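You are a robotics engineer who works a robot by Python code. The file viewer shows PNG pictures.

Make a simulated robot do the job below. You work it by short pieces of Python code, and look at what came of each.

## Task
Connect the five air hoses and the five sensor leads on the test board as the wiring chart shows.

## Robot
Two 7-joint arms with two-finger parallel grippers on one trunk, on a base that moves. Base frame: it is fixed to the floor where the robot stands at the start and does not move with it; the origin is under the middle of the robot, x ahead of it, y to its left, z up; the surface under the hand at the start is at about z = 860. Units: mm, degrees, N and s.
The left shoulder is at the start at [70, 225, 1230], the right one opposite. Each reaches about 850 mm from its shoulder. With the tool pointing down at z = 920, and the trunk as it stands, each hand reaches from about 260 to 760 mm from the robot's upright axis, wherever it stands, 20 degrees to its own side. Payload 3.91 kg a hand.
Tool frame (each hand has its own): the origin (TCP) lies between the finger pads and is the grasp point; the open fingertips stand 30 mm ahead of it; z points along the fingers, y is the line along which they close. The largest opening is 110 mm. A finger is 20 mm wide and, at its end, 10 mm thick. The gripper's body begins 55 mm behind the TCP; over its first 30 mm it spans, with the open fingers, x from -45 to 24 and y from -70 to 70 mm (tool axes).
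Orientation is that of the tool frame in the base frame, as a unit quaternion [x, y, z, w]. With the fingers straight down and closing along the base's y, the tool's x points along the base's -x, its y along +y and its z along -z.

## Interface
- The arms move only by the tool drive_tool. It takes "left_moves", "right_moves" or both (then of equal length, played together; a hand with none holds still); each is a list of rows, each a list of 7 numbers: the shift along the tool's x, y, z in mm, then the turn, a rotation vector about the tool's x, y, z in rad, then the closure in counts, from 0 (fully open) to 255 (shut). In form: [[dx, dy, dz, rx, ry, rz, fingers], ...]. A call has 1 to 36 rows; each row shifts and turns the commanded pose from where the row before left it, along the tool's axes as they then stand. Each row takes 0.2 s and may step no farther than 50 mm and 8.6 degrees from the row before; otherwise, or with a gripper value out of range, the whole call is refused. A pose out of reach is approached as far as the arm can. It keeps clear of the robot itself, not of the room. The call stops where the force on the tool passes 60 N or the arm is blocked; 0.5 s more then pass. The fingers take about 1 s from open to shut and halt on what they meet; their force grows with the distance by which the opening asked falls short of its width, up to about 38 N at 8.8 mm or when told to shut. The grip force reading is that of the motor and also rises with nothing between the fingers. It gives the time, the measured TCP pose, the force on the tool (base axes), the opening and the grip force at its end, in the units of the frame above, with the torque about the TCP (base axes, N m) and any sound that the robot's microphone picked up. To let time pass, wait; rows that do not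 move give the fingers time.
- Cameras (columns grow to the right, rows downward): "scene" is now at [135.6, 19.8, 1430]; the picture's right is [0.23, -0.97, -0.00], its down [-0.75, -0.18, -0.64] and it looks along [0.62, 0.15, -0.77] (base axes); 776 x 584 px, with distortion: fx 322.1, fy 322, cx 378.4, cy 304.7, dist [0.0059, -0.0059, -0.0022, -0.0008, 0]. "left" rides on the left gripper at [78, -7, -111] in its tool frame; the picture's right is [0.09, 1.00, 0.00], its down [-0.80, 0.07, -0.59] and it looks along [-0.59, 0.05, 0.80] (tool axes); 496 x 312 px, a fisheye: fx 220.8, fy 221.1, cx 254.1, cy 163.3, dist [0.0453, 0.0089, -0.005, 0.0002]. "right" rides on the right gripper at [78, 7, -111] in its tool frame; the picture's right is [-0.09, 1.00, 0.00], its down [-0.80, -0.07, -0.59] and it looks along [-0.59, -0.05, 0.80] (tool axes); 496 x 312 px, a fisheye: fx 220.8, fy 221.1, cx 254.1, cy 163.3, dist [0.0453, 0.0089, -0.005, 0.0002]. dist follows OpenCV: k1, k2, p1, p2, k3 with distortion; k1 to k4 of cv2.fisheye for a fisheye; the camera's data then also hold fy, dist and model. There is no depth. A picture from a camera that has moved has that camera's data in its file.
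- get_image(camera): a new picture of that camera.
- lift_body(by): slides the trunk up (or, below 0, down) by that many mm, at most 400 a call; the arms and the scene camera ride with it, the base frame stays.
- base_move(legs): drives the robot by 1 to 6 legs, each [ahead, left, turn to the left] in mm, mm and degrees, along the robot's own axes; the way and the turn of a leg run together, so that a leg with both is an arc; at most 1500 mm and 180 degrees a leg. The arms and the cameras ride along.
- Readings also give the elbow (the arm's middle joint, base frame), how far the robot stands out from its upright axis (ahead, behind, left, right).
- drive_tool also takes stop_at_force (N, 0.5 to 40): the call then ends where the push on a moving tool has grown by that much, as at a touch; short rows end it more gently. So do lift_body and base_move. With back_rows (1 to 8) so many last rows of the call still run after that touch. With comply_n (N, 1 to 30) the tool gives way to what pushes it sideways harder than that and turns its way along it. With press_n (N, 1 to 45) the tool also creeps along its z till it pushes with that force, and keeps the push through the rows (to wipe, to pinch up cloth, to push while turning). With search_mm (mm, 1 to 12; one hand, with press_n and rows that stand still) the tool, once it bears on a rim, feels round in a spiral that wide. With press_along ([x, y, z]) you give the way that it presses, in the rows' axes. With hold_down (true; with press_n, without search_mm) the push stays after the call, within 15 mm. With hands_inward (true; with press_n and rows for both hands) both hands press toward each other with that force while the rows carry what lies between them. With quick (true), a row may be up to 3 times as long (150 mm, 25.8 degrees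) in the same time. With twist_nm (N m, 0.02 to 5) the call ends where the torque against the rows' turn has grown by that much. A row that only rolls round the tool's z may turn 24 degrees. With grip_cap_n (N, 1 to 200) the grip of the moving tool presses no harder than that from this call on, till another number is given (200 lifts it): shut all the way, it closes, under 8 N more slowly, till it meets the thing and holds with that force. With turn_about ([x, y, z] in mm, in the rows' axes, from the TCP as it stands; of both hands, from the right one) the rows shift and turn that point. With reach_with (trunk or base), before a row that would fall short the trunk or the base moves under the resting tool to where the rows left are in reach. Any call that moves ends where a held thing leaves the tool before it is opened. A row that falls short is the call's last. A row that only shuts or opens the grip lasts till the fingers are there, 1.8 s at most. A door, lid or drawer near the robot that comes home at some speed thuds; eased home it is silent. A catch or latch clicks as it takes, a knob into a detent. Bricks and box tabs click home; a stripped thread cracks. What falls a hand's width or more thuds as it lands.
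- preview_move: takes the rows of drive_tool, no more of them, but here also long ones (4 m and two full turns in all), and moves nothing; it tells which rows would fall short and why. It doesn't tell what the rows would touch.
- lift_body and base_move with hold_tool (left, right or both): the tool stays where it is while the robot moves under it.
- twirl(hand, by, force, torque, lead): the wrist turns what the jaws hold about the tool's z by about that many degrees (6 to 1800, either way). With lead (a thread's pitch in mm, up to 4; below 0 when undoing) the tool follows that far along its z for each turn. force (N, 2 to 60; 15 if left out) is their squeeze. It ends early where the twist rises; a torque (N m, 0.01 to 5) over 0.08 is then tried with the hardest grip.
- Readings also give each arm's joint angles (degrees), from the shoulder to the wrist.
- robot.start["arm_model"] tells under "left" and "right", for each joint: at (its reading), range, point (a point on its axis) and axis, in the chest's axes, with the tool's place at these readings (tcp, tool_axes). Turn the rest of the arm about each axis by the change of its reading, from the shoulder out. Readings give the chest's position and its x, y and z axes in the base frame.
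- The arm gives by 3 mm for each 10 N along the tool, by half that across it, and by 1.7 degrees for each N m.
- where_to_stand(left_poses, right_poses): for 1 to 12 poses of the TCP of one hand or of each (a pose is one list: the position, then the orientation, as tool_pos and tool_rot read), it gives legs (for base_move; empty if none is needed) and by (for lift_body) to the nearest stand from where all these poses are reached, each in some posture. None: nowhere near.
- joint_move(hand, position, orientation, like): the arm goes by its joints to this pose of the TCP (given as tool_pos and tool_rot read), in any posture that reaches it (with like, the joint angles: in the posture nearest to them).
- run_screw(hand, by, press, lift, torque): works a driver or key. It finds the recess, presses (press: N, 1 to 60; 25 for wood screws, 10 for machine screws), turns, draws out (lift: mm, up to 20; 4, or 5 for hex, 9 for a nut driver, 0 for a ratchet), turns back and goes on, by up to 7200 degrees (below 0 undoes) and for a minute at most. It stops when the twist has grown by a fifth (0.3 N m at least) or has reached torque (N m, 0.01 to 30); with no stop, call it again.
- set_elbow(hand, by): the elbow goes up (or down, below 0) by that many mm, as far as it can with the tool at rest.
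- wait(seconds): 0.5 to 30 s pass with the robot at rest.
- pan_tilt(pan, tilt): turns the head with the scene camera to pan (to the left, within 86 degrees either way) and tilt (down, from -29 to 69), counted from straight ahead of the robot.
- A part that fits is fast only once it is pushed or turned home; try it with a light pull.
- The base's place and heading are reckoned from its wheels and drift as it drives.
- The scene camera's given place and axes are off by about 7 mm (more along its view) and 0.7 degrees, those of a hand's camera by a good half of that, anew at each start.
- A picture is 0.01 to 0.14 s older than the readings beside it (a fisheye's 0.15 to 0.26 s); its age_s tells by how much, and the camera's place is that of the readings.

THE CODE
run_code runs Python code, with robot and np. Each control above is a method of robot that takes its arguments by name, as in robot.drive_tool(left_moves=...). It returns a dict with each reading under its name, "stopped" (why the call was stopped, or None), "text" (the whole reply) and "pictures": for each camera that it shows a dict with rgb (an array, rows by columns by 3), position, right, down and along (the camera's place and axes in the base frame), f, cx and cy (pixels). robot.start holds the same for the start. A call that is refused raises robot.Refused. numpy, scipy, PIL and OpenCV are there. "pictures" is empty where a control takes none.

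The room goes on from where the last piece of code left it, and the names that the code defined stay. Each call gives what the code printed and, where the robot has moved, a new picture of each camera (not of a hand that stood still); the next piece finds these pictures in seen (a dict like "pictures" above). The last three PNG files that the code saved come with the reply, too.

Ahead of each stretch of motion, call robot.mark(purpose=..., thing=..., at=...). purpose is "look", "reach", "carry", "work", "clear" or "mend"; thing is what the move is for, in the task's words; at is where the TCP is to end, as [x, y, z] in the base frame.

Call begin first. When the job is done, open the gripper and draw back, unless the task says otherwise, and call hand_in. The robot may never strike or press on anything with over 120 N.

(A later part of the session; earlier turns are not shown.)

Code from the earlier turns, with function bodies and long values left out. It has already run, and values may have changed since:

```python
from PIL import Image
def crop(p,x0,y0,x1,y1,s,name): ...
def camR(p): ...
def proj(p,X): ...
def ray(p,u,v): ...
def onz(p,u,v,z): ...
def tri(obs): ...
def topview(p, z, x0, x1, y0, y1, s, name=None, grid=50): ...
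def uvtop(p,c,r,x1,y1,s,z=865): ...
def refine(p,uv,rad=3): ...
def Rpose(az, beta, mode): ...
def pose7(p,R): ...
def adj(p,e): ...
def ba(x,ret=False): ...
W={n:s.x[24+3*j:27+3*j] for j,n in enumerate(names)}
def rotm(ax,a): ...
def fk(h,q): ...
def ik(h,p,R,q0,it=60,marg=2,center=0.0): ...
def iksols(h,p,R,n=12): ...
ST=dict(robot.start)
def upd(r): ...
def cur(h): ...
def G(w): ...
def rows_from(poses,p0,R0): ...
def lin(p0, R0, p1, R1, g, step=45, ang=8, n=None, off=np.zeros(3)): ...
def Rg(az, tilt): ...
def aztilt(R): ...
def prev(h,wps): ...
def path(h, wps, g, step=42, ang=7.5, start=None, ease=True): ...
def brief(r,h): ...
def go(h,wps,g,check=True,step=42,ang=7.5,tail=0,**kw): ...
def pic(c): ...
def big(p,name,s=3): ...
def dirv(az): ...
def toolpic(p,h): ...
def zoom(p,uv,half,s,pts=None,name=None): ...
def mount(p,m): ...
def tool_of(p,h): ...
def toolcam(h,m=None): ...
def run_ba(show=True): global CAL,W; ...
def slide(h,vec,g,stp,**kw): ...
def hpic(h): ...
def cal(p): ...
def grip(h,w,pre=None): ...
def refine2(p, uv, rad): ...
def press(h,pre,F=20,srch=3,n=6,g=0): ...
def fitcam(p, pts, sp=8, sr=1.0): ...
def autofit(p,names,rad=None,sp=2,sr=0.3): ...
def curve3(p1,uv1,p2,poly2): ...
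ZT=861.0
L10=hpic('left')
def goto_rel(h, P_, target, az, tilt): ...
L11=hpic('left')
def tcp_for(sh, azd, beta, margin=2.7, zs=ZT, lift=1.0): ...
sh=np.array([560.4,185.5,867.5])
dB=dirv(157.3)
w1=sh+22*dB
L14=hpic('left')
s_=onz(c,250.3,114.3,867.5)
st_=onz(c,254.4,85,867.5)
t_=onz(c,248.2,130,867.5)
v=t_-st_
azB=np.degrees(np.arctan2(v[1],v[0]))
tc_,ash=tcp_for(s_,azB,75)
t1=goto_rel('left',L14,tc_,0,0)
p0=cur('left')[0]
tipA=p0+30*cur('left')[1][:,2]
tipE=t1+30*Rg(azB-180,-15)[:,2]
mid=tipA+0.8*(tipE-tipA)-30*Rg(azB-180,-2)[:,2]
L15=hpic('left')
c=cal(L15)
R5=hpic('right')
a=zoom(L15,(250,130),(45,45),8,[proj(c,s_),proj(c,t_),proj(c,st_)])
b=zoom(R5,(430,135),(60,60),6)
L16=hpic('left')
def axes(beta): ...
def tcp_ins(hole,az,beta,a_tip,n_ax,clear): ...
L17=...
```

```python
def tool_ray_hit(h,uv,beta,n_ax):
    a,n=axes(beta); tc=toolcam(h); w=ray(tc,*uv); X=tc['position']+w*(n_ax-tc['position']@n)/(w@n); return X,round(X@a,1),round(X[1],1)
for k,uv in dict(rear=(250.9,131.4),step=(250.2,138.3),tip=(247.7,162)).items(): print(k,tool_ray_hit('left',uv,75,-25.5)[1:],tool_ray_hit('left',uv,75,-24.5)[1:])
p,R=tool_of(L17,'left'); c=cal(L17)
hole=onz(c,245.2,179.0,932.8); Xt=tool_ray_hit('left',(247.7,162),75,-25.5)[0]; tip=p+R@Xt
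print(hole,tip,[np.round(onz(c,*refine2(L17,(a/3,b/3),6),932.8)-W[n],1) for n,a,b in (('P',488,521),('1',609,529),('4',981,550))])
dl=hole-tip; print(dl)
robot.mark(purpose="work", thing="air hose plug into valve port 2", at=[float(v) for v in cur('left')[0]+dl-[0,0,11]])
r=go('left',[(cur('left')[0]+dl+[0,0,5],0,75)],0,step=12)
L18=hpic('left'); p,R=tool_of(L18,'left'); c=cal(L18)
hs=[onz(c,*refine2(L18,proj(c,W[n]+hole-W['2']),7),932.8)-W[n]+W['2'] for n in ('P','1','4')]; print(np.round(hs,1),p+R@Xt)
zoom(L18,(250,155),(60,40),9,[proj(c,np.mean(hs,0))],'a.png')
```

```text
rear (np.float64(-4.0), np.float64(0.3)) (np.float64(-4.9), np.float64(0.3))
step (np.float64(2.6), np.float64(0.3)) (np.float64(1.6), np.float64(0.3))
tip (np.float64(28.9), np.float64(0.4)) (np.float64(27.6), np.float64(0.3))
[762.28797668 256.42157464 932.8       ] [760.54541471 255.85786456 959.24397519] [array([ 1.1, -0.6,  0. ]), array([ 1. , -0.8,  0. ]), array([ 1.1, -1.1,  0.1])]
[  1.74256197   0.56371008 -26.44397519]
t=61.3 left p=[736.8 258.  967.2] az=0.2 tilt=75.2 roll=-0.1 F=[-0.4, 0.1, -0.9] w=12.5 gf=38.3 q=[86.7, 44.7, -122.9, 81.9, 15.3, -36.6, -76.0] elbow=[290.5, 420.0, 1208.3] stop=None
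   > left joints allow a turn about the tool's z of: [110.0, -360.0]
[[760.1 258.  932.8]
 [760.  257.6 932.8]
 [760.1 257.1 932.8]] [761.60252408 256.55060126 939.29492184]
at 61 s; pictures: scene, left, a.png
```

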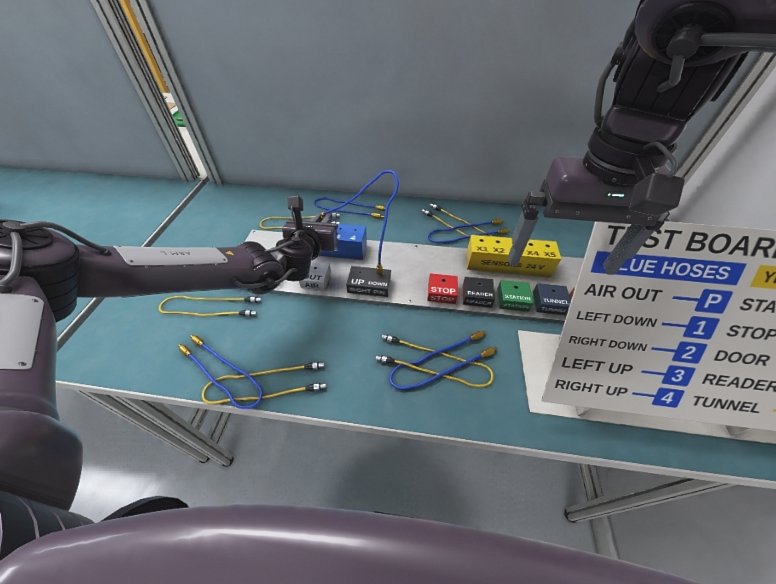

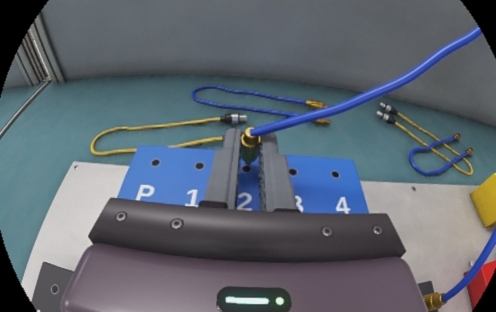

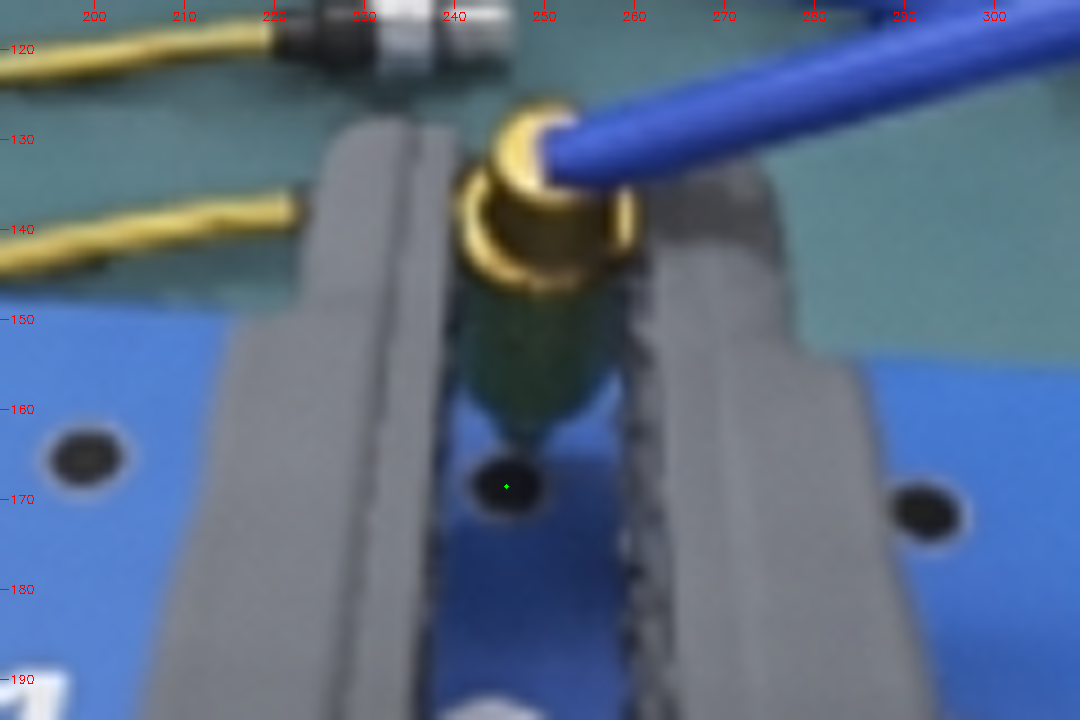

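```python
Xs=tool_ray_hit('left',(248.3,155.4),75,-25.5)[0]; Xt=Xs+11.3*axes(69)[0]
print(proj(toolcam('left'),[Xt-2.6*axes(69)[0],Xs-21*axes(69)[0],Xs-28.3*axes(69)[0]]))
hole=np.mean(hs,0); Rn=Rg(0,69); tgt=hole+[0,0,3]-Rn@Xt
t1=goto_rel('left',L18,tgt,0,0); print(t1,'seated z would be',t1[2]-3-11.3)
r=go('left',[(t1,0,69)],0,step=8,ang=4)
L19=hpic('left')
r=slide('left',[0,0,-18],0,1.5,stop_at_force=6)
L20=hpic('left')
Image.fromarray(np.hstack([zoom(L19,(250,150),(55,40),7),zoom(L20,(250,150),(55,40),7)])).save('a.png')
```

```text
[[247.59901131 161.64352757]
 [250.30064088 137.91281251]
 [251.10856768 130.89184201]]
[737.69712008 259.12444838 969.71865784] seated z would be 955.4186578415283
t=62.3 left p=[738.7 258.1 970.7] az=-0.0 tilt=69.1 roll=-0.2 F=[0.0, 1.0, 0.5] w=12.5 gf=38.2 q=[90.5, 45.6, -121.4, 83.2, 2.7, -33.9, -70.3] elbow=[292.3, 429.7, 1223.7] stop=None
   > left joints allow a turn about the tool's z of: [120.0, -360.0]
t=64.8 left p=[736.8 258.6 961.1] az=-0.2 tilt=69.4 roll=0.0 F=[-1.2, -0.3, -0.1] w=12.5 gf=38.7 q=[89.2, 45.0, -121.8, 82.2, 4.6, -34.0, -70.7] elbow=[295.7, 424.2, 1216.4] stop=stopped in row 10 (left hand): the force on the tool changed by as much as was asked; the commanded pose now lies on the row's line, as far along as the tool got
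   > left joints allow a turn about the tool's z of: [120.0, -360.0]
   > stopped in row 10 (left hand): the force on the tool changed by as much as was asked; the commanded pose now lies on the row's line, as far along as the tool got
at 65 s; pictures: scene, left, a.png
```

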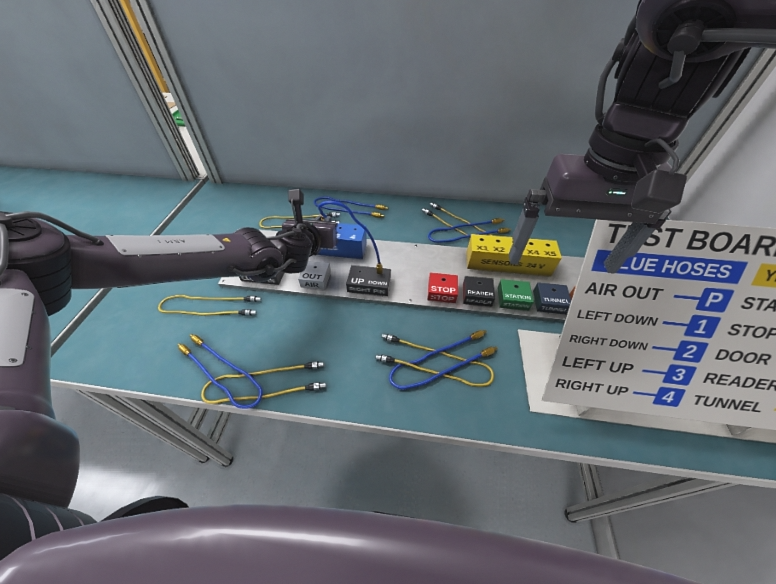

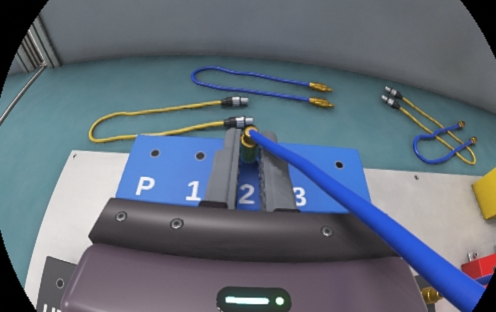

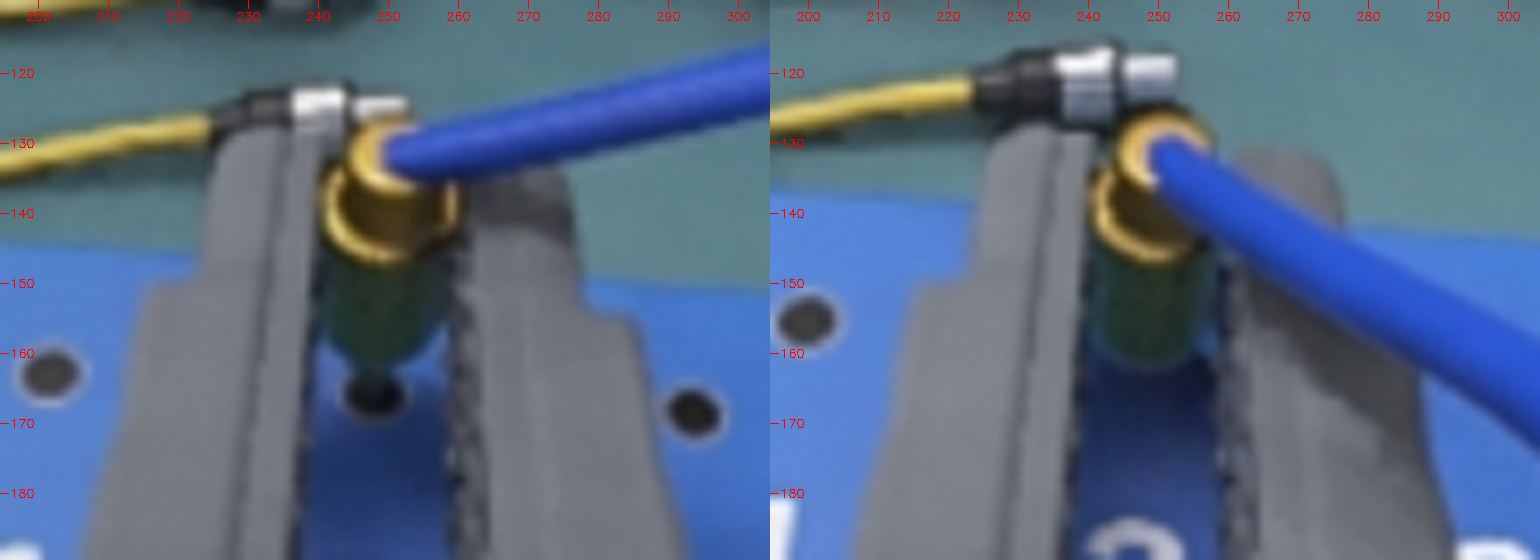

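```python
def depth(P_,names,ref):
    # camera height over the block, from the neighbouring ports
    c=autofit(cal(P_),names,sp=4,sr=0.1); return c
print(r['text'])
r=slide('left',[0,0,-15],0,1.5,stop_at_force=22)
L21=hpic('left')
for P_ in (L19,L20,L21):
    c=depth(P_,['P','1','4'],'2'); d_=c['position']-cal(P_)['position']; p,R=tool_of(P_,'left'); print(np.round(p+d_+R@Xs-W['2'],1))
Image.fromarray(np.hstack([zoom(L20,(250,150),(55,40),7),zoom(L21,(250,150),(55,40),7)])).save('a.png')
```

```text
clock: 64.8
left_tool_pos: [736.8, 258.6, 961.1]
left_tool_rot: [0.822, -0.001, 0.569, 0.001]
left_ft_force: [-1.2, -0.3, -0.1]
left_wrist_torque: [-0.04, -0.01, 0.0]
left_width: 12.5
left_gripper_force: 38.7
left_joint angles: [89.2, 45.0, -121.8, 82.2, 4.6, -34.0, -70.7]
left_elbow: [295.7, 424.2, 1216.4]
right_tool_pos: [467.0, -163.8, 1167.6]
right_tool_rot: [-0.001, 1.0, -0.001, -0.002]
right_ft_force: [0.7, 0.4, 0.0]
right_wrist_torque: [0.0, 0.03, 0.0]
right_width: 109.9
right_gripper_force: 0.1
right_joint angles: [140.3, 31.5, -119.3, 100.2, -84.0, 40.6, 149.7]
right_elbow: [249.2, -366.6, 1425.1]
left joints allow a turn about the tool's z of: [120.0, -360.0]
trunk travel left (down, up): [-724.0, 216.0]
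robot x, y, heading: [0.9, 0.1, -0.0]
stands out: [768.0, 265.0, 504.0, 443.0]
chest position: [4.8, 0.5, 1228.5]
chest axes: [[1.0, -0.0001, -0.0043], [0.0001, 1.0, -0.0004], [0.0043, 0.0004, 1.0]]
head pan, tilt: [8.1, 50.0]
stopped in row 10 (left hand): the force on the tool changed by as much as was asked; the commanded pose now lies on the row's line, as far along as the tool got
t=67.1 left p=[736.3 258.3 953.9] az=0.2 tilt=69.8 roll=0.3 F=[-4.2, 1.1, 13.1] w=12.5 gf=37.8 q=[87.7, 44.0, -121.9, 80.6, 6.4, -33.8, -70.8] elbow=[300.7, 420.8, 1208.5] stop=None
   > left joints allow a turn about the tool's z of: [120.0, -360.0]
   > heard: snap
  cam fix [ 1.63 -0.54 -0.34 -0.   -0.    0.  ] res [0.1, 0.1, 0.0]
[ 0.3  0.7 14.4]
  cam fix [ 0.6   0.29 -0.25  0.   -0.   -0.  ] res [0.0, 0.0, 0.0]
[-0.6  0.1  5.1]
  cam fix [ 1.57 -0.54  0.54  0.03 -0.   -0.04] res [0.1, 0.2, 0.4]
[ 0.1  0.5 -2.2]
at 67 s; pictures: scene, left, a.png
```

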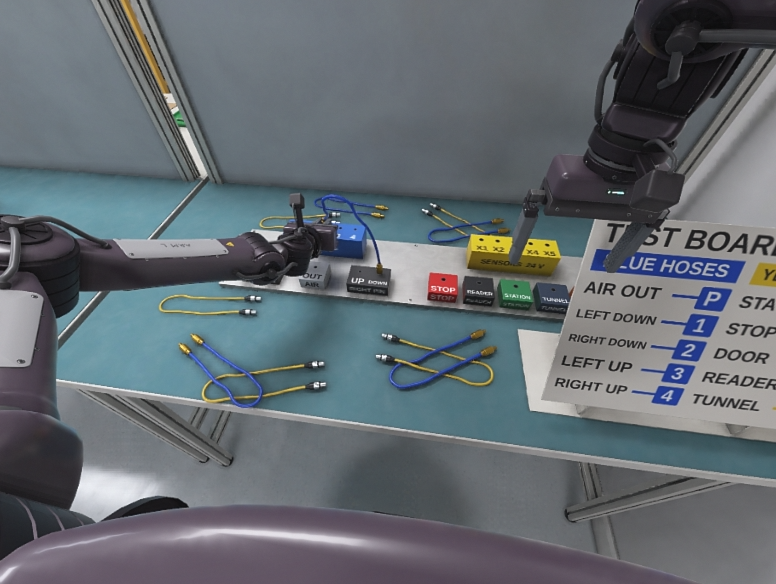

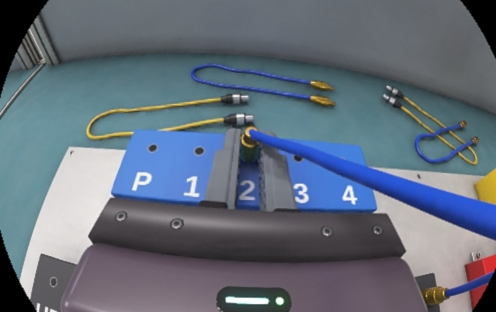

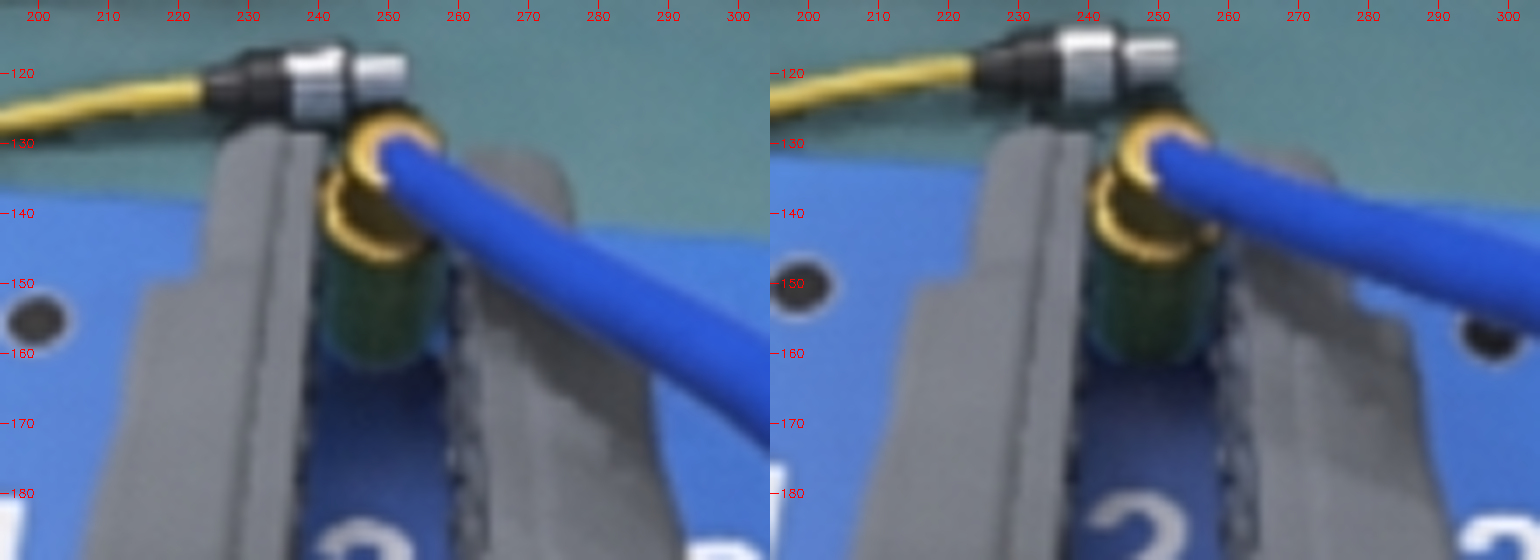

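```python
robot.mark(purpose="clear", thing="air hose plug in valve port 2", at=[640,250,1000])
def release(h,up=6,w=24):
    p,R=cur(h); rows=[[float(v) for v in R.T@np.array([0,0,up])]+[0,0,0,255.],[0,0,0,0,0,0,G(w)]]
    r=upd(robot.drive_tool(**{h+'_moves':rows})); brief(r,h); return r
r=release('left',6)
p,R=cur('left')
r=go('left',[(p+[-35,2,14],0,69),((600,240,1000),-5,62)],24,step=30)
L22=hpic('left'); S8=pic('scene'); R7=hpic('right')
big(L22,'a.png'); crop(S8,280,180,420,300,9,'b.png'); big(L15,'c.png')
```

```text
t=68.1 left p=[736.7 259.1 951.8] az=0.1 tilt=69.2 roll=-0.1 F=[-1.7, 0.9, 2.8] w=24.2 gf=0.1 q=[88.0, 44.3, -121.8, 81.1, 5.3, -34.1, -70.9] elbow=[295.9, 424.4, 1211.9] stop=None
   > left joints allow a turn about the tool's z of: [120.0, -360.0]
t=69.8 left p=[ 601.7  241.6 1000.9] az=-5.1 tilt=61.7 roll=0.1 F=[0.0, 0.2, 0.3] w=24.4 gf=0.1 q=[98.3, 66.6, -121.0, 115.7, -8.2, -39.6, -74.7] elbow=[202.6, 494.4, 1238.5] stop=None
   > left joints allow a turn about the tool's z of: [110.0, -260.0]
at 70 s; pictures: scene, left, a.png, b.png, c.png
```

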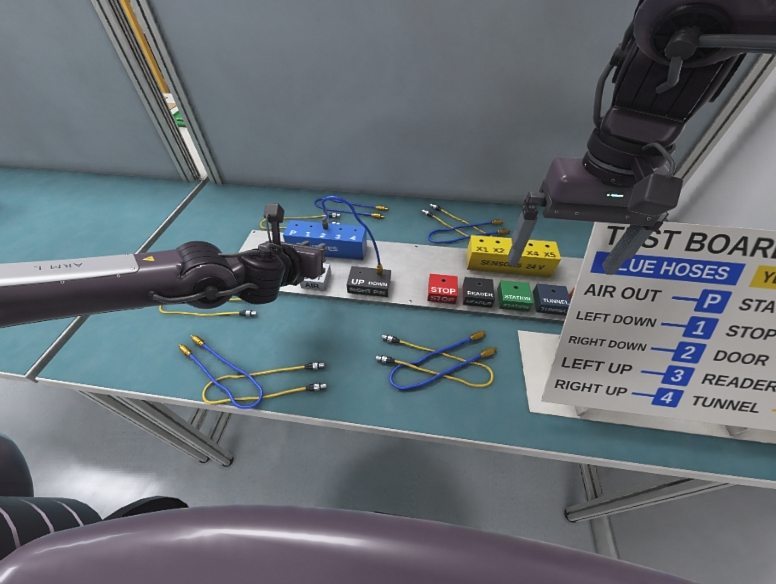

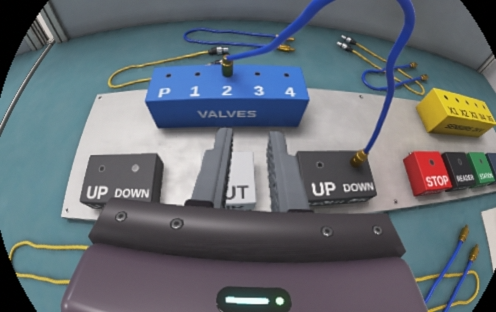

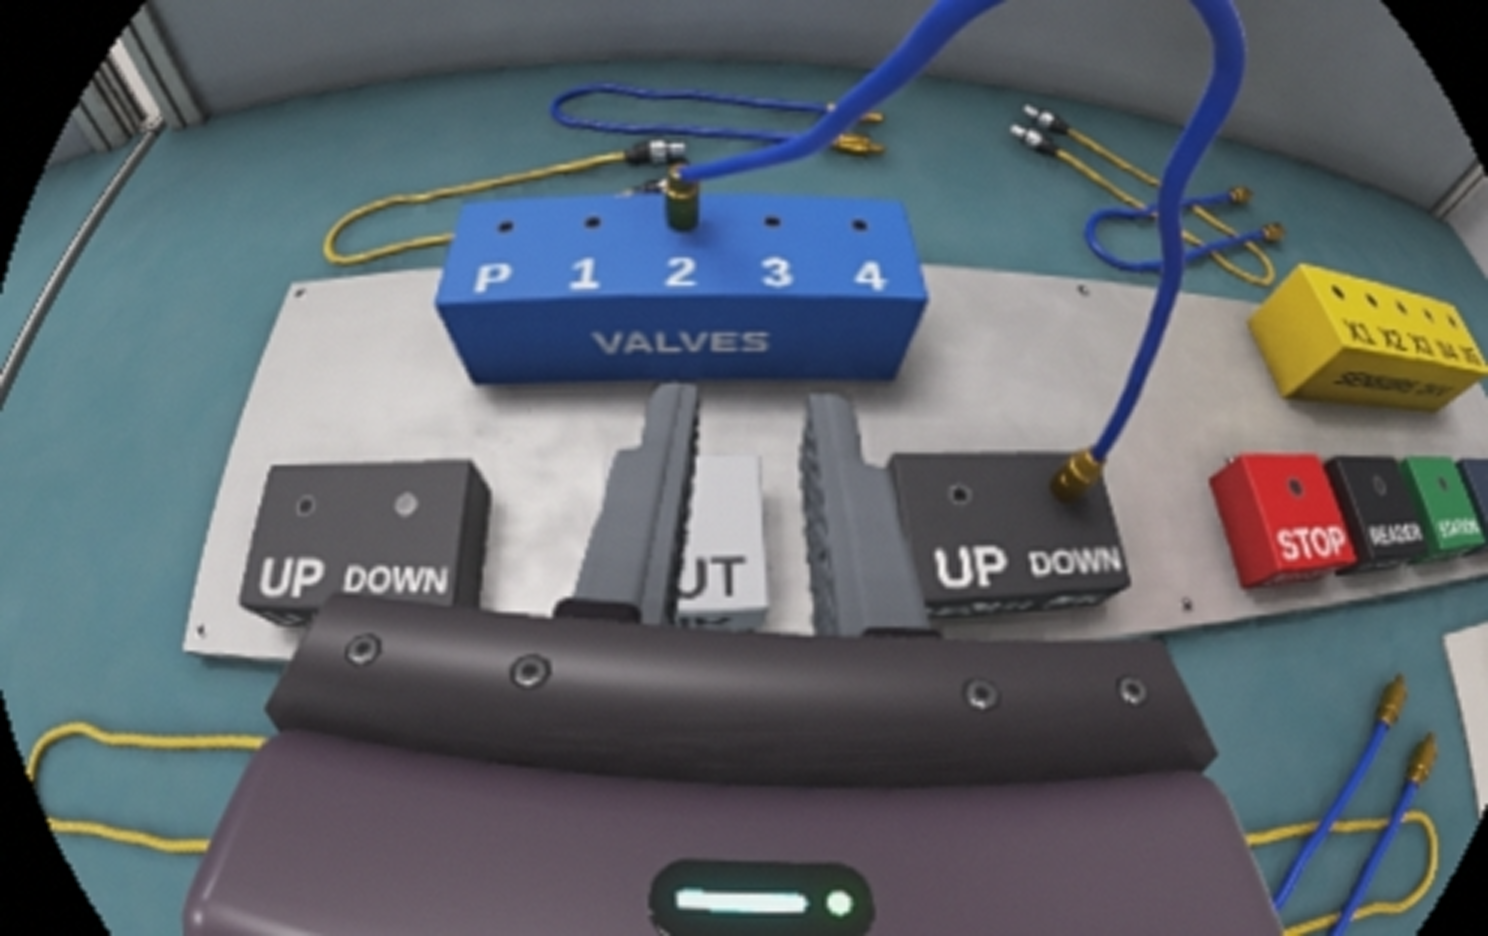

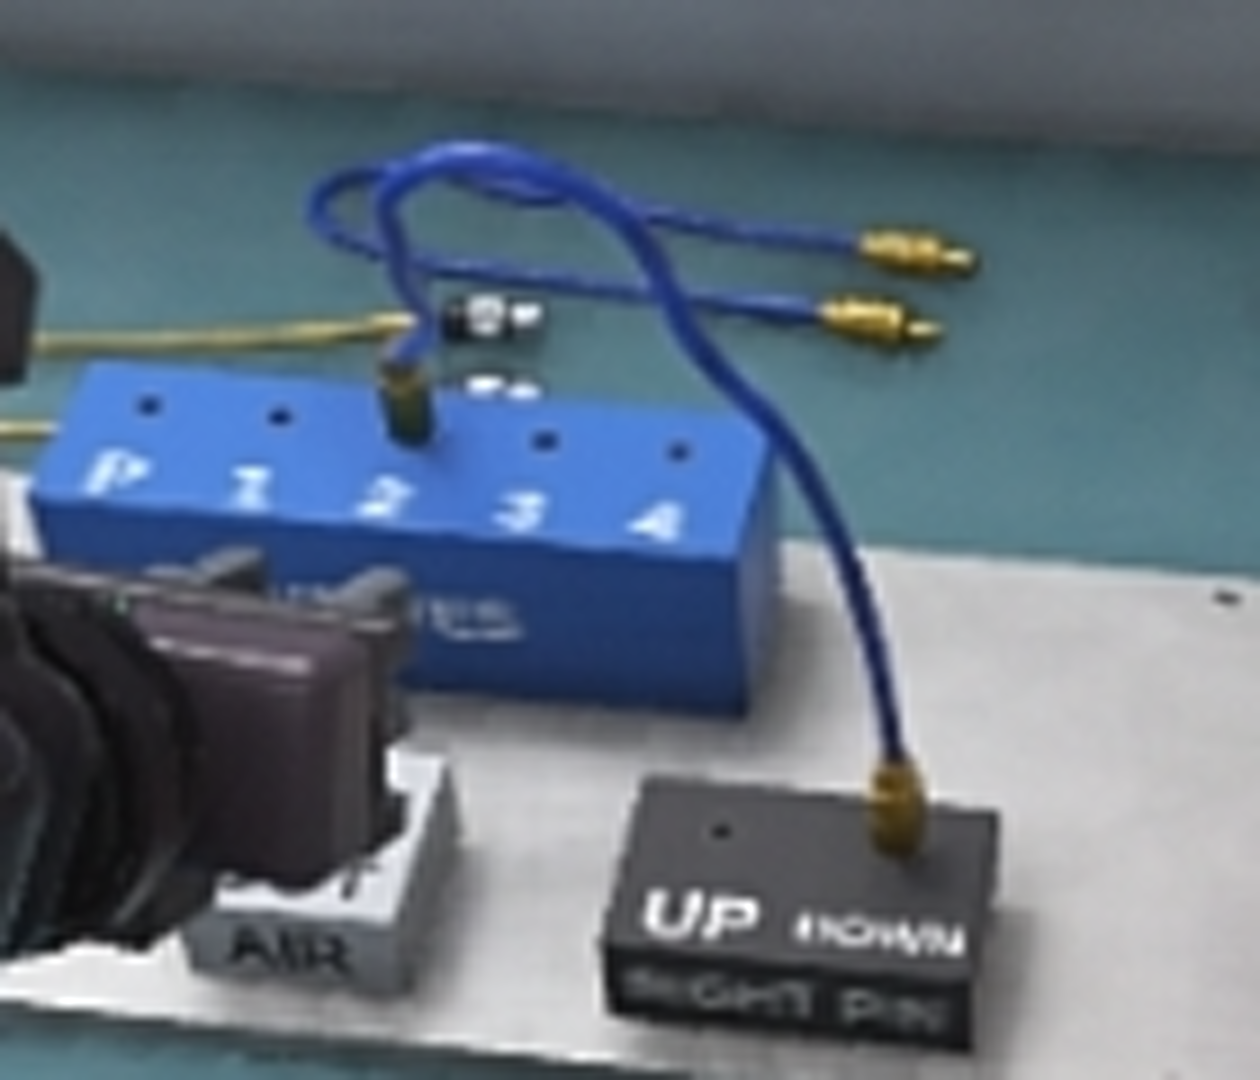

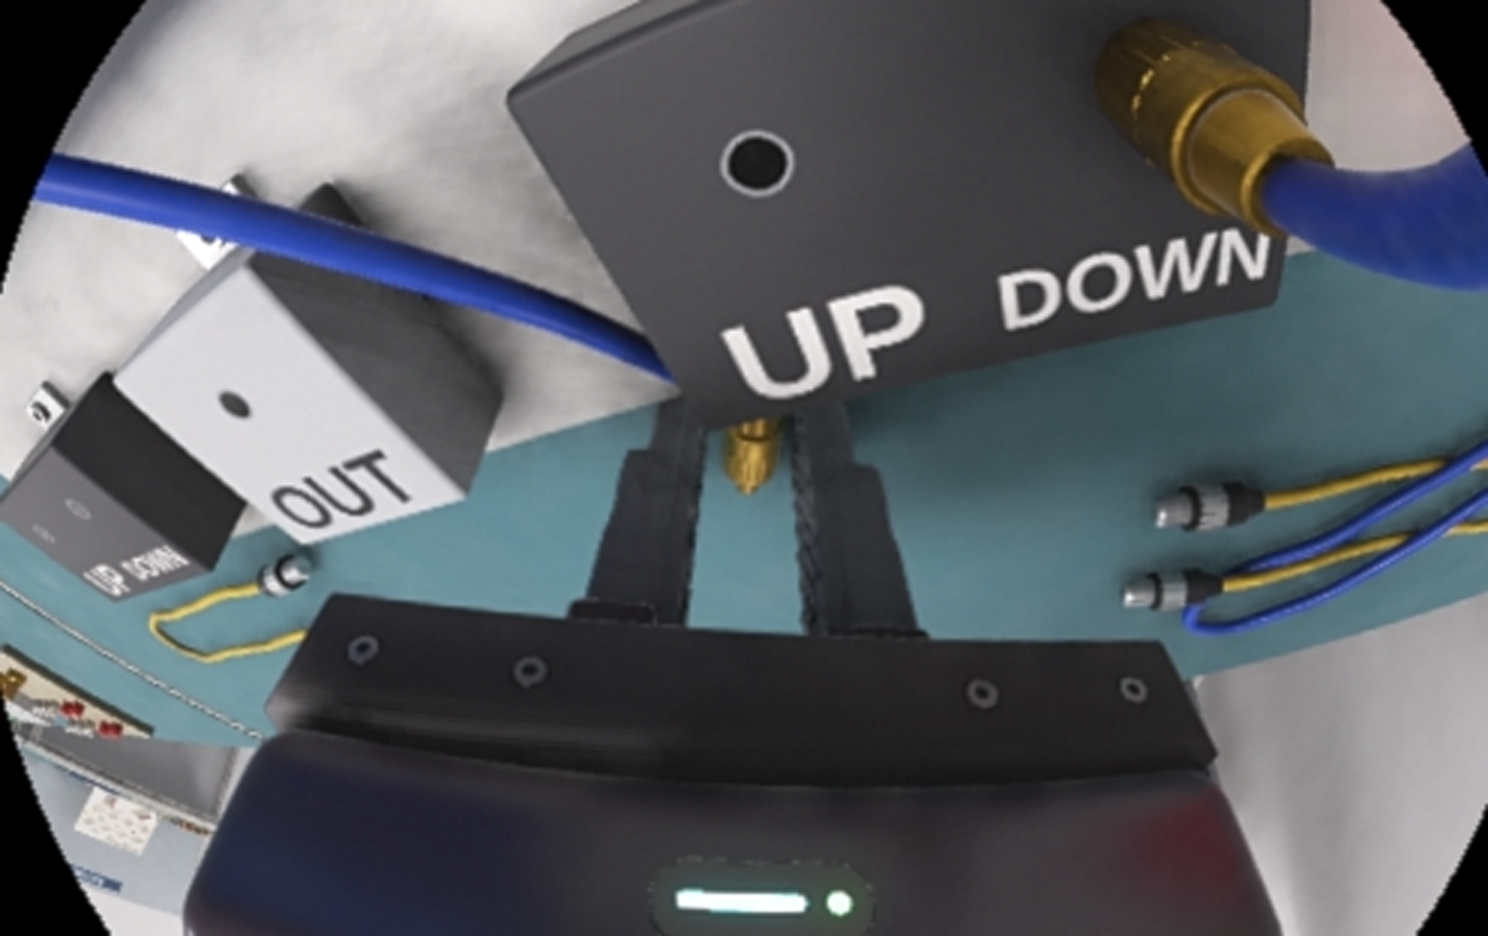

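```python
def ringpts(base,z,r,n=24):
    t=np.linspace(0,2*np.pi,n,endpoint=False); return np.array(base)+np.stack([r*np.cos(t),r*np.sin(t),np.full(n,z)],1)
def plugov(c,base,kind='hose'):
    rs=[(0,6.4),(21,6.4),(28.3,4.6)] if kind=='hose' else [(0,7.5),(22,7.5),(30,4.5)]
    return proj(c,np.vstack([ringpts(base,z,r_) for z,r_ in rs]))
L22c=autofit(cal(L22),['LU','LD','RU','P','1','3','4','STOP','STATION','X1','X2','sFM','sBM','sBL'])
L15c=fitcam(cal(L15),[(W['RU'],*refine2(L15,(252,54),14)),(W['AIR'],*refine2(L15,(78,134.5),7))],1.2,0.1)
a=zoom(L22,proj(L22c,W['RD']+[0,0,12]),(20,20),14,plugov(L22c,W['RD'])); b=zoom(L22,proj(L22c,W['2']+[0,0,12]),(20,20),14,plugov(L22c,W['2']))
Image.fromarray(np.hstack([a,b])).save('a.png')
zoom(L15,(410,48),(60,48),8,plugov(L15c,W['RD']),'b.png')
print(np.round(proj(L15c,[[587,176,878],[602,186,905],[615,201,932],[625,216,962],[634,233,989]])*3))
```

```text
cam fix [-0.74 -0.01  1.51 -0.    0.02  0.05] res [0.1, 0.2, 0.3, 0.1, 0.2, 0.1, 0.1, 0.2, 0.2, 0.1, 0.1, 0.6, 0.7, 0.9]
  cam fix [ 0.71 -0.13  0.67  0.01 -0.   -0.01] res [0.0, 0.1]
[[743. 413.]
 [651. 478.]
 [497. 587.]
 [317. 761.]
 [145. 922.]]
at 70 s; pictures: a.png, b.png
```

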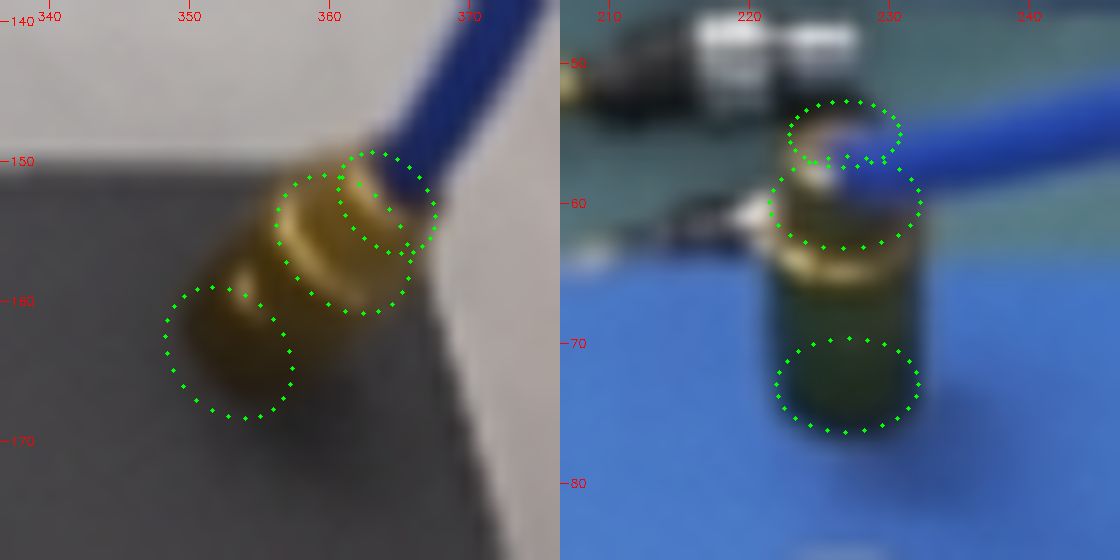

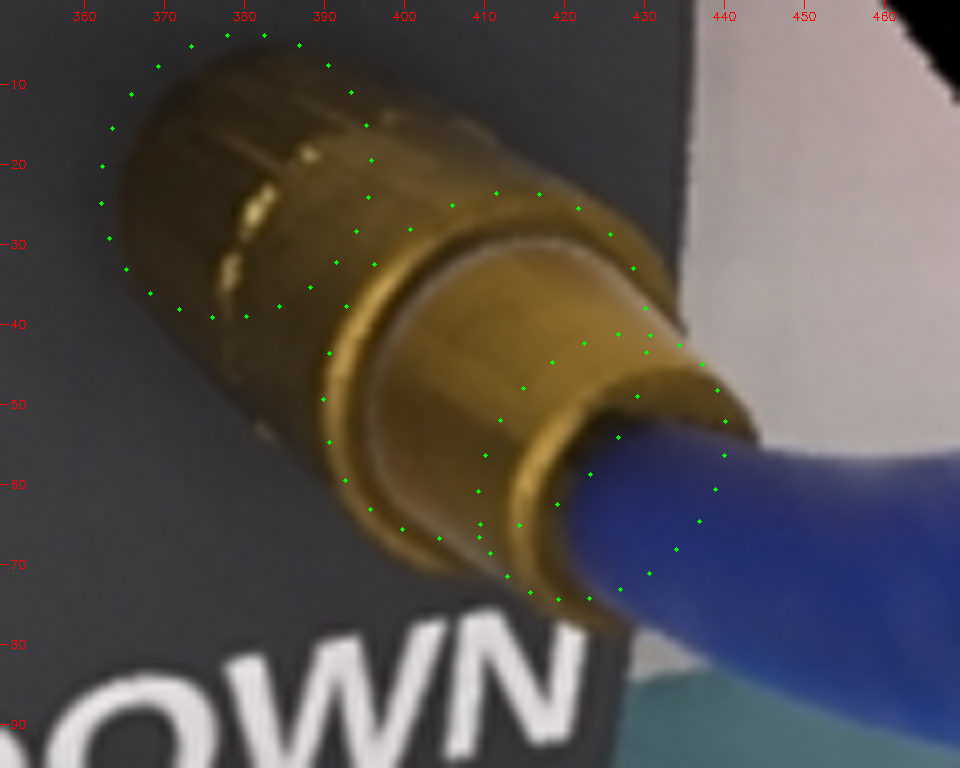

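```python
robot.mark(purpose="mend", thing="air hose plug in RIGHT DOWN, push home", at=[624,104,931])
a_,n_=axes(58); Rn=Rg(0,58)
fix=cal(L22)['position']-L22c['position']
shp=W['RD']+[0,0,1.0]
tq=shp-Rn@(31*a_-23*n_); print(tq)
r=go('left',[((570,150,985),0,58),(tq+[-32,0,12],0,58)],26,step=35)
L23=hpic('left'); c=autofit(cal(L23),['RU','AIR','STOP','4','3','X1'],sp=2,sr=0.15); dd=c['position']-cal(L23)['position']
t1=goto_rel('left',L23,tq-dd,0,0); print(t1)
zoom(L23,(250,120),(60,50),8,plugov(c,W['RD']),'a.png')
a=zoom(L10,(440,235),(56,75),5); b=zoom(L11,(60,250),(56,75),5); Image.fromarray(np.hstack([a,b])).save('b.png')
```

```text
[624.63382145 104.07179421 934.83395648]
t=71.5 left p=[591.4 101.5 944.5] az=-0.1 tilt=58.3 roll=0.1 F=[-0.3, 0.6, 1.0] w=26.5 gf=0.1 q=[88.2, 37.8, -111.6, 108.2, -31.4, -59.6, -44.5] elbow=[317.4, 393.2, 1212.2] stop=None
   > left joints allow a turn about the tool's z of: [170.0, -330.0]
  cam fix [ 1.83  0.91  1.09  0.08 -0.01  0.05] res [0.2, 0.1, 0.0, 0.1, 0.1, 0.1]
[623.39456981 103.78958107 932.68320273]
at 71 s; pictures: scene, left, a.png, b.png
```

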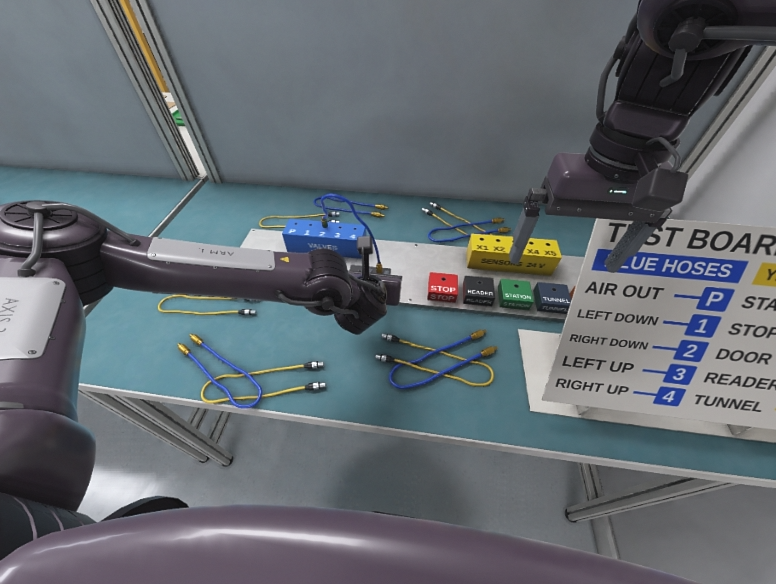

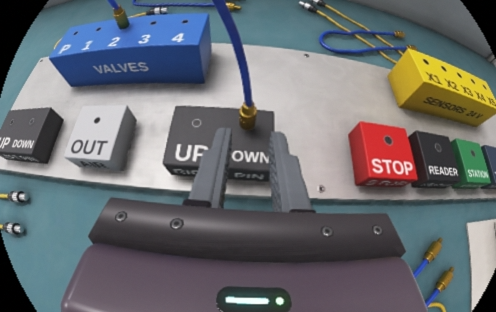

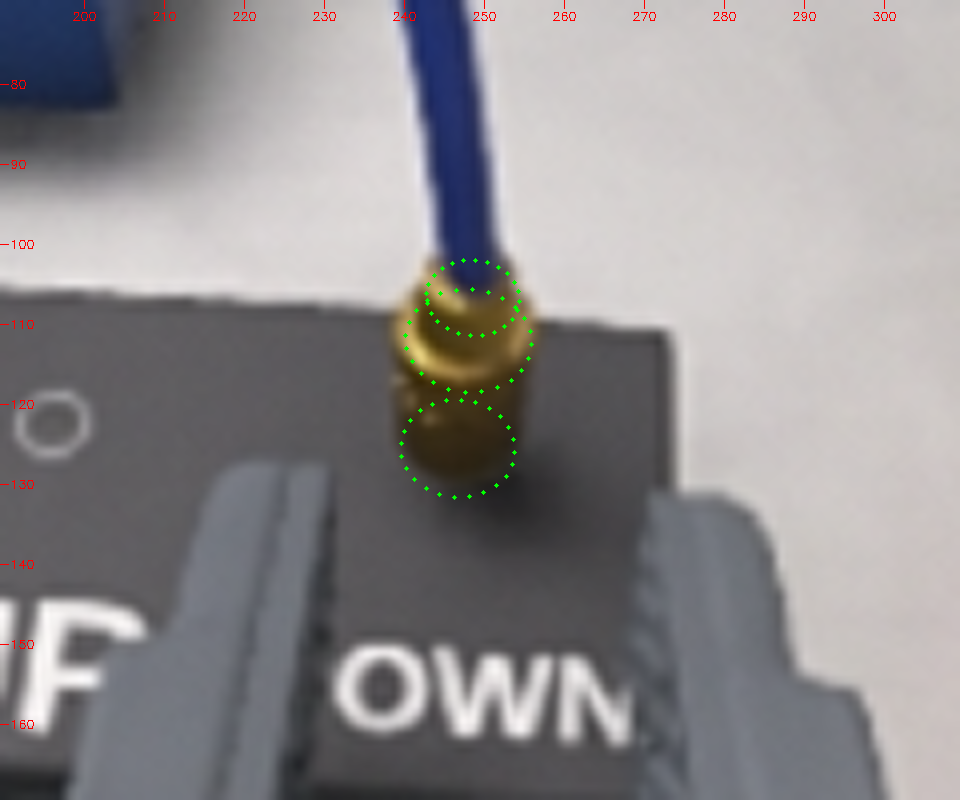

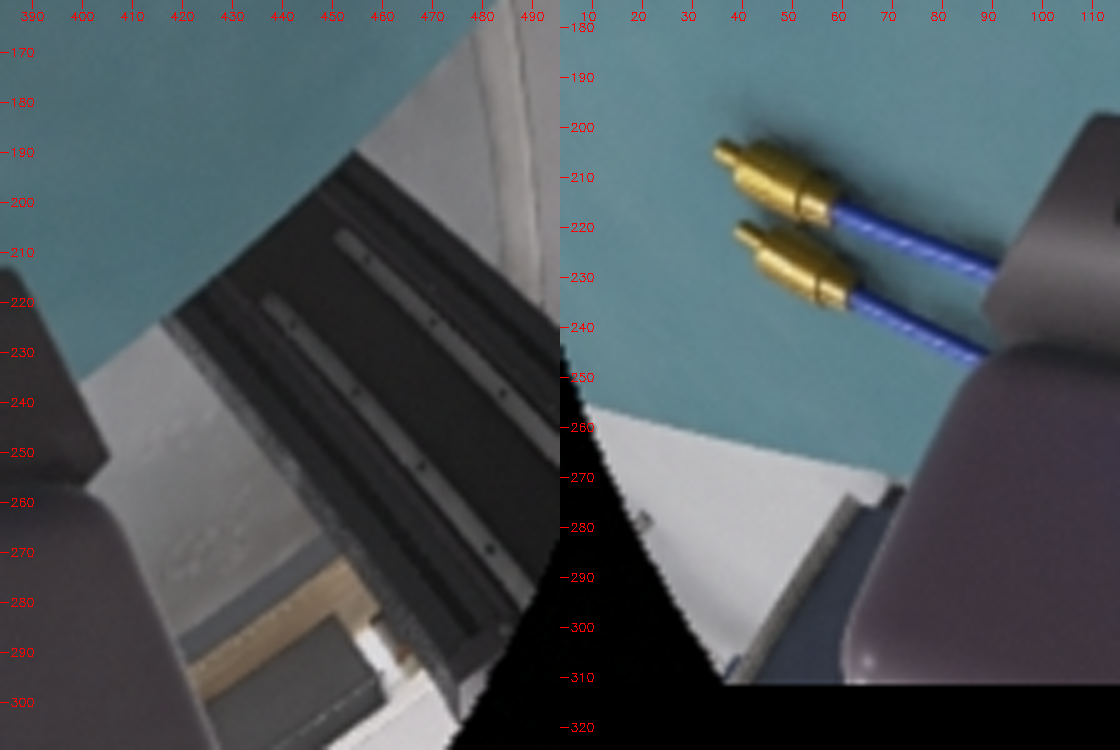

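```python
t1[2]=934.0
r=go('left',[(t1,0,58)],26,step=15)
r=grip('left',0)
r=slide('left',[0,0,-13],0,1.5,stop_at_force=20)
L24=hpic('left'); zoom(L24,(250,140),(60,45),8,None,'a.png')
c=cal(L10)
for uv in [(416,224),(446,262),(475,315),(454,190),(495,224),(438,220),(488,293),(452,207),(495,245)]:
    w=ray(c,*uv); print(uv,round(np.degrees(np.arctan2(w[1],w[0])),1),[np.round(c['position']+w*(y-c['position'][1])/w[1]).tolist() for y in (70,0,-70)])
```

```text
t=72.5 left p=[623.3 105.3 934.4] az=-0.2 tilt=58.3 roll=0.1 F=[0.1, 0.3, -0.1] w=26.5 gf=0.1 q=[88.5, 35.2, -113.8, 101.1, -26.4, -55.0, -47.8] elbow=[324.1, 382.3, 1213.4] stop=None
   > left joints allow a turn about the tool's z of: [160.0, -310.0]
t=73.3 left p=[623.2 105.6 934.8] az=-0.2 tilt=58.2 roll=-0.4 F=[-0.1, 2.4, 1.3] w=12.2 gf=37.5 q=[88.3, 35.0, -113.4, 100.9, -27.3, -55.3, -47.7] elbow=[326.4, 382.3, 1210.7] stop=None
   > left joints allow a turn about the tool's z of: [160.0, -310.0]
t=75.3 left p=[623.2 104.4 932.1] az=0.2 tilt=59.1 roll=-0.0 F=[-1.7, 2.5, 15.3] w=12.2 gf=37.4 q=[88.1, 34.5, -114.9, 100.3, -24.4, -55.9, -48.5] elbow=[328.3, 376.4, 1210.6] stop=None
   > left joints allow a turn about the tool's z of: [160.0, -310.0]
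   > heard: snap
(416, 224) -173.9 [[-214.0, 70.0, 533.0], [-873.0, 0.0, 124.0], [-1531.0, -70.0, -285.0]]
(446, 262) -174.0 [[-223.0, 70.0, 731.0], [-888.0, 0.0, 481.0], [-1554.0, -70.0, 230.0]]
(475, 315) -175.4 [[-472.0, 70.0, 904.0], [-1338.0, 0.0, 792.0], [-2204.0, -70.0, 680.0]]
(454, 190) -160.4 [[361.0, 70.0, 890.0], [164.0, 0.0, 767.0], [-33.0, -70.0, 644.0]]
(495, 224) -160.1 [[365.0, 70.0, 957.0], [172.0, 0.0, 888.0], [-22.0, -70.0, 819.0]]
(438, 220) -168.9 [[162.0, 70.0, 794.0], [-195.0, 0.0, 594.0], [-551.0, -70.0, 394.0]]
(488, 293) -170.7 [[71.0, 70.0, 954.0], [-359.0, 0.0, 884.0], [-789.0, -70.0, 813.0]]
(452, 207) -164.0 [[301.0, 70.0, 871.0], [57.0, 0.0, 734.0], [-188.0, -70.0, 596.0]]
(495, 245) -163.3 [[315.0, 70.0, 958.0], [82.0, 0.0, 890.0], [-151.0, -70.0, 822.0]]
at 75 s; pictures: scene, left, a.png
```

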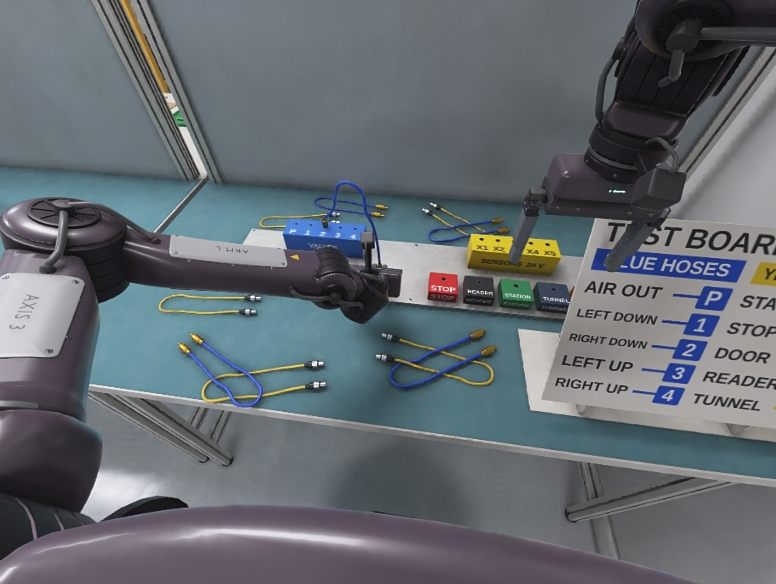

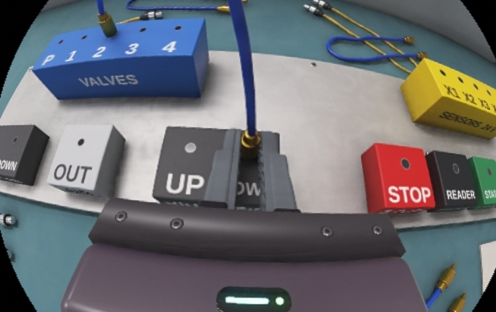

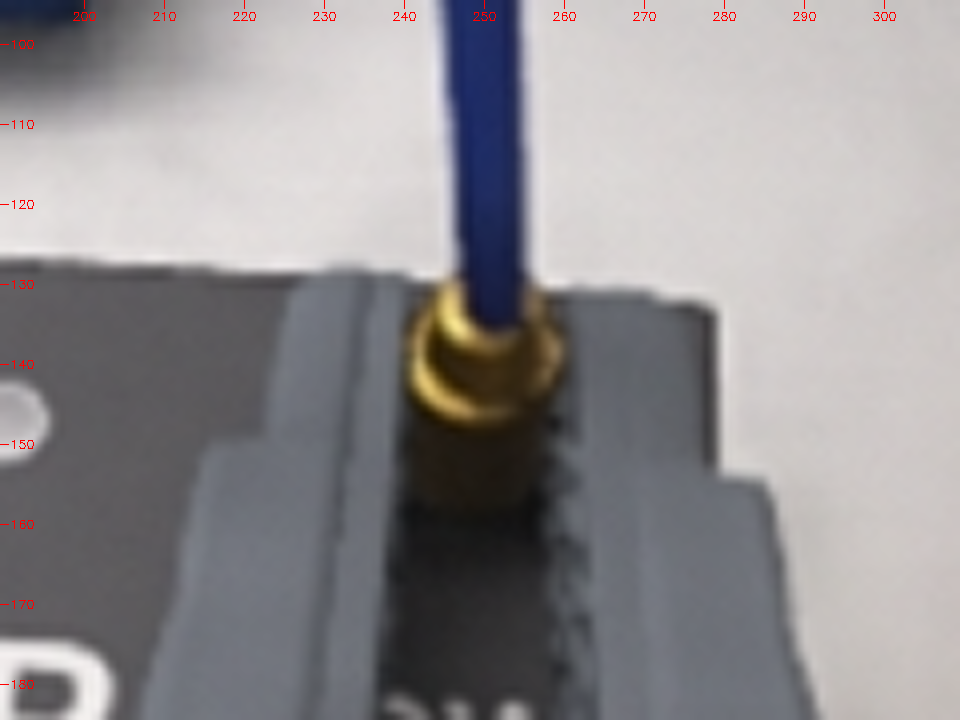

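```python
robot.mark(purpose="clear", thing="air hose plug in RIGHT DOWN", at=[570,110,970])
r=release('left',8)
print('legs',[np.round(onz(CAL['S2'],u,v,0)).tolist() for u,v in [(228,462),(205,460),(570,517),(610,570)]], [np.round(onz(CAL['S1'],u,v,0)).tolist() for u,v in [(481,436)]])
print(tri([(CAL['S0'],241,447),(CAL['S2'],228,463)]))
topview(CAL['L0'],867.5,340,500,380,540,5,'a.png',grid=20)
c=cal(L11); print('root tip/rear',onz(c,39,220,867.5),onz(c,61.5,233.5,867.5),'tail',onz(c,35,203.5,867.5),onz(c,58.5,216.5,867.5))
print(prev('left',[((570,115,970),0,55),((480,300,1010),-60,10),((385,420,960),-118,-33),((402,458,892),-118,-35),((402,458,950),-118,-30),((560,380,1080),-50,25),((738,295,1060),0,55),((738,295,965),0,55)]))
for az,t in((-118,-35),(-118,-30),(62,35)):
    so=iksols('left',np.array([402,458,892])-[9,1,1227],Rg(az,t),14); print(az,t,[(round(a),np.round(q).astype(int).tolist()) for a,q in so[:3]])
```

```text
t=76.8 left p=[623.7 105.7 929.3] az=0.1 tilt=57.9 roll=0.1 F=[0.2, 0.6, 0.1] w=24.1 gf=0.0 q=[87.8, 34.9, -113.6, 100.4, -26.6, -55.0, -47.8] elbow=[325.1, 382.8, 1209.0] stop=None
   > left joints allow a turn about the tool's z of: [160.0, -310.0]
legs [[365.0, 696.0, 0.0], [358.0, 794.0, 0.0], [370.0, -653.0, 0.0], [228.0, -757.0, 0.0]] [[364.0, -641.0, 0.0]]
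(array([ -82.57039316, -572.55412468, 2719.32185072]), [array([-1241., -1447.]), array([-1228., -1463.])])
root tip/rear [415.14617564 493.89071058 867.5       ] [395.20512458 461.00841367 867.5       ] tail [440.79485623 480.42803354 867.5       ] [422.53579397 445.7318893  867.5       ]
left hand would fall short: row 3 (row 3: joint 3, 5 at its end (1 is at the shoulder); short by 3.0 mm and 1.0 degrees; another posture of the arm reaches the last pose; with reach_with the robot looks for a place from which the rows are in reach)
-118 -35 [(24, [-18, 35, 1, 120, 47, -89, 28]), (23, [-19, 33, 4, 121, 41, -89, 33]), (22, [-21, 26, 16, 122, -2, -88, 62])]
-118 -30 [(23, [-17, 23, 14, 121, 19, -92, 40]), (22, [-9, 12, 30, 119, -44, -93, 79]), (21, [-15, 30, 5, 119, 46, -94, 22])]
62 35 [(24, [-14, 21, 26, 120, -48, -90, -87]), (24, [-14, 21, 26, 120, -47, -89, -87]), (22, [-21, 28, 13, 122, 11, -88, -127])]
at 77 s; pictures: scene, left, a.png
```

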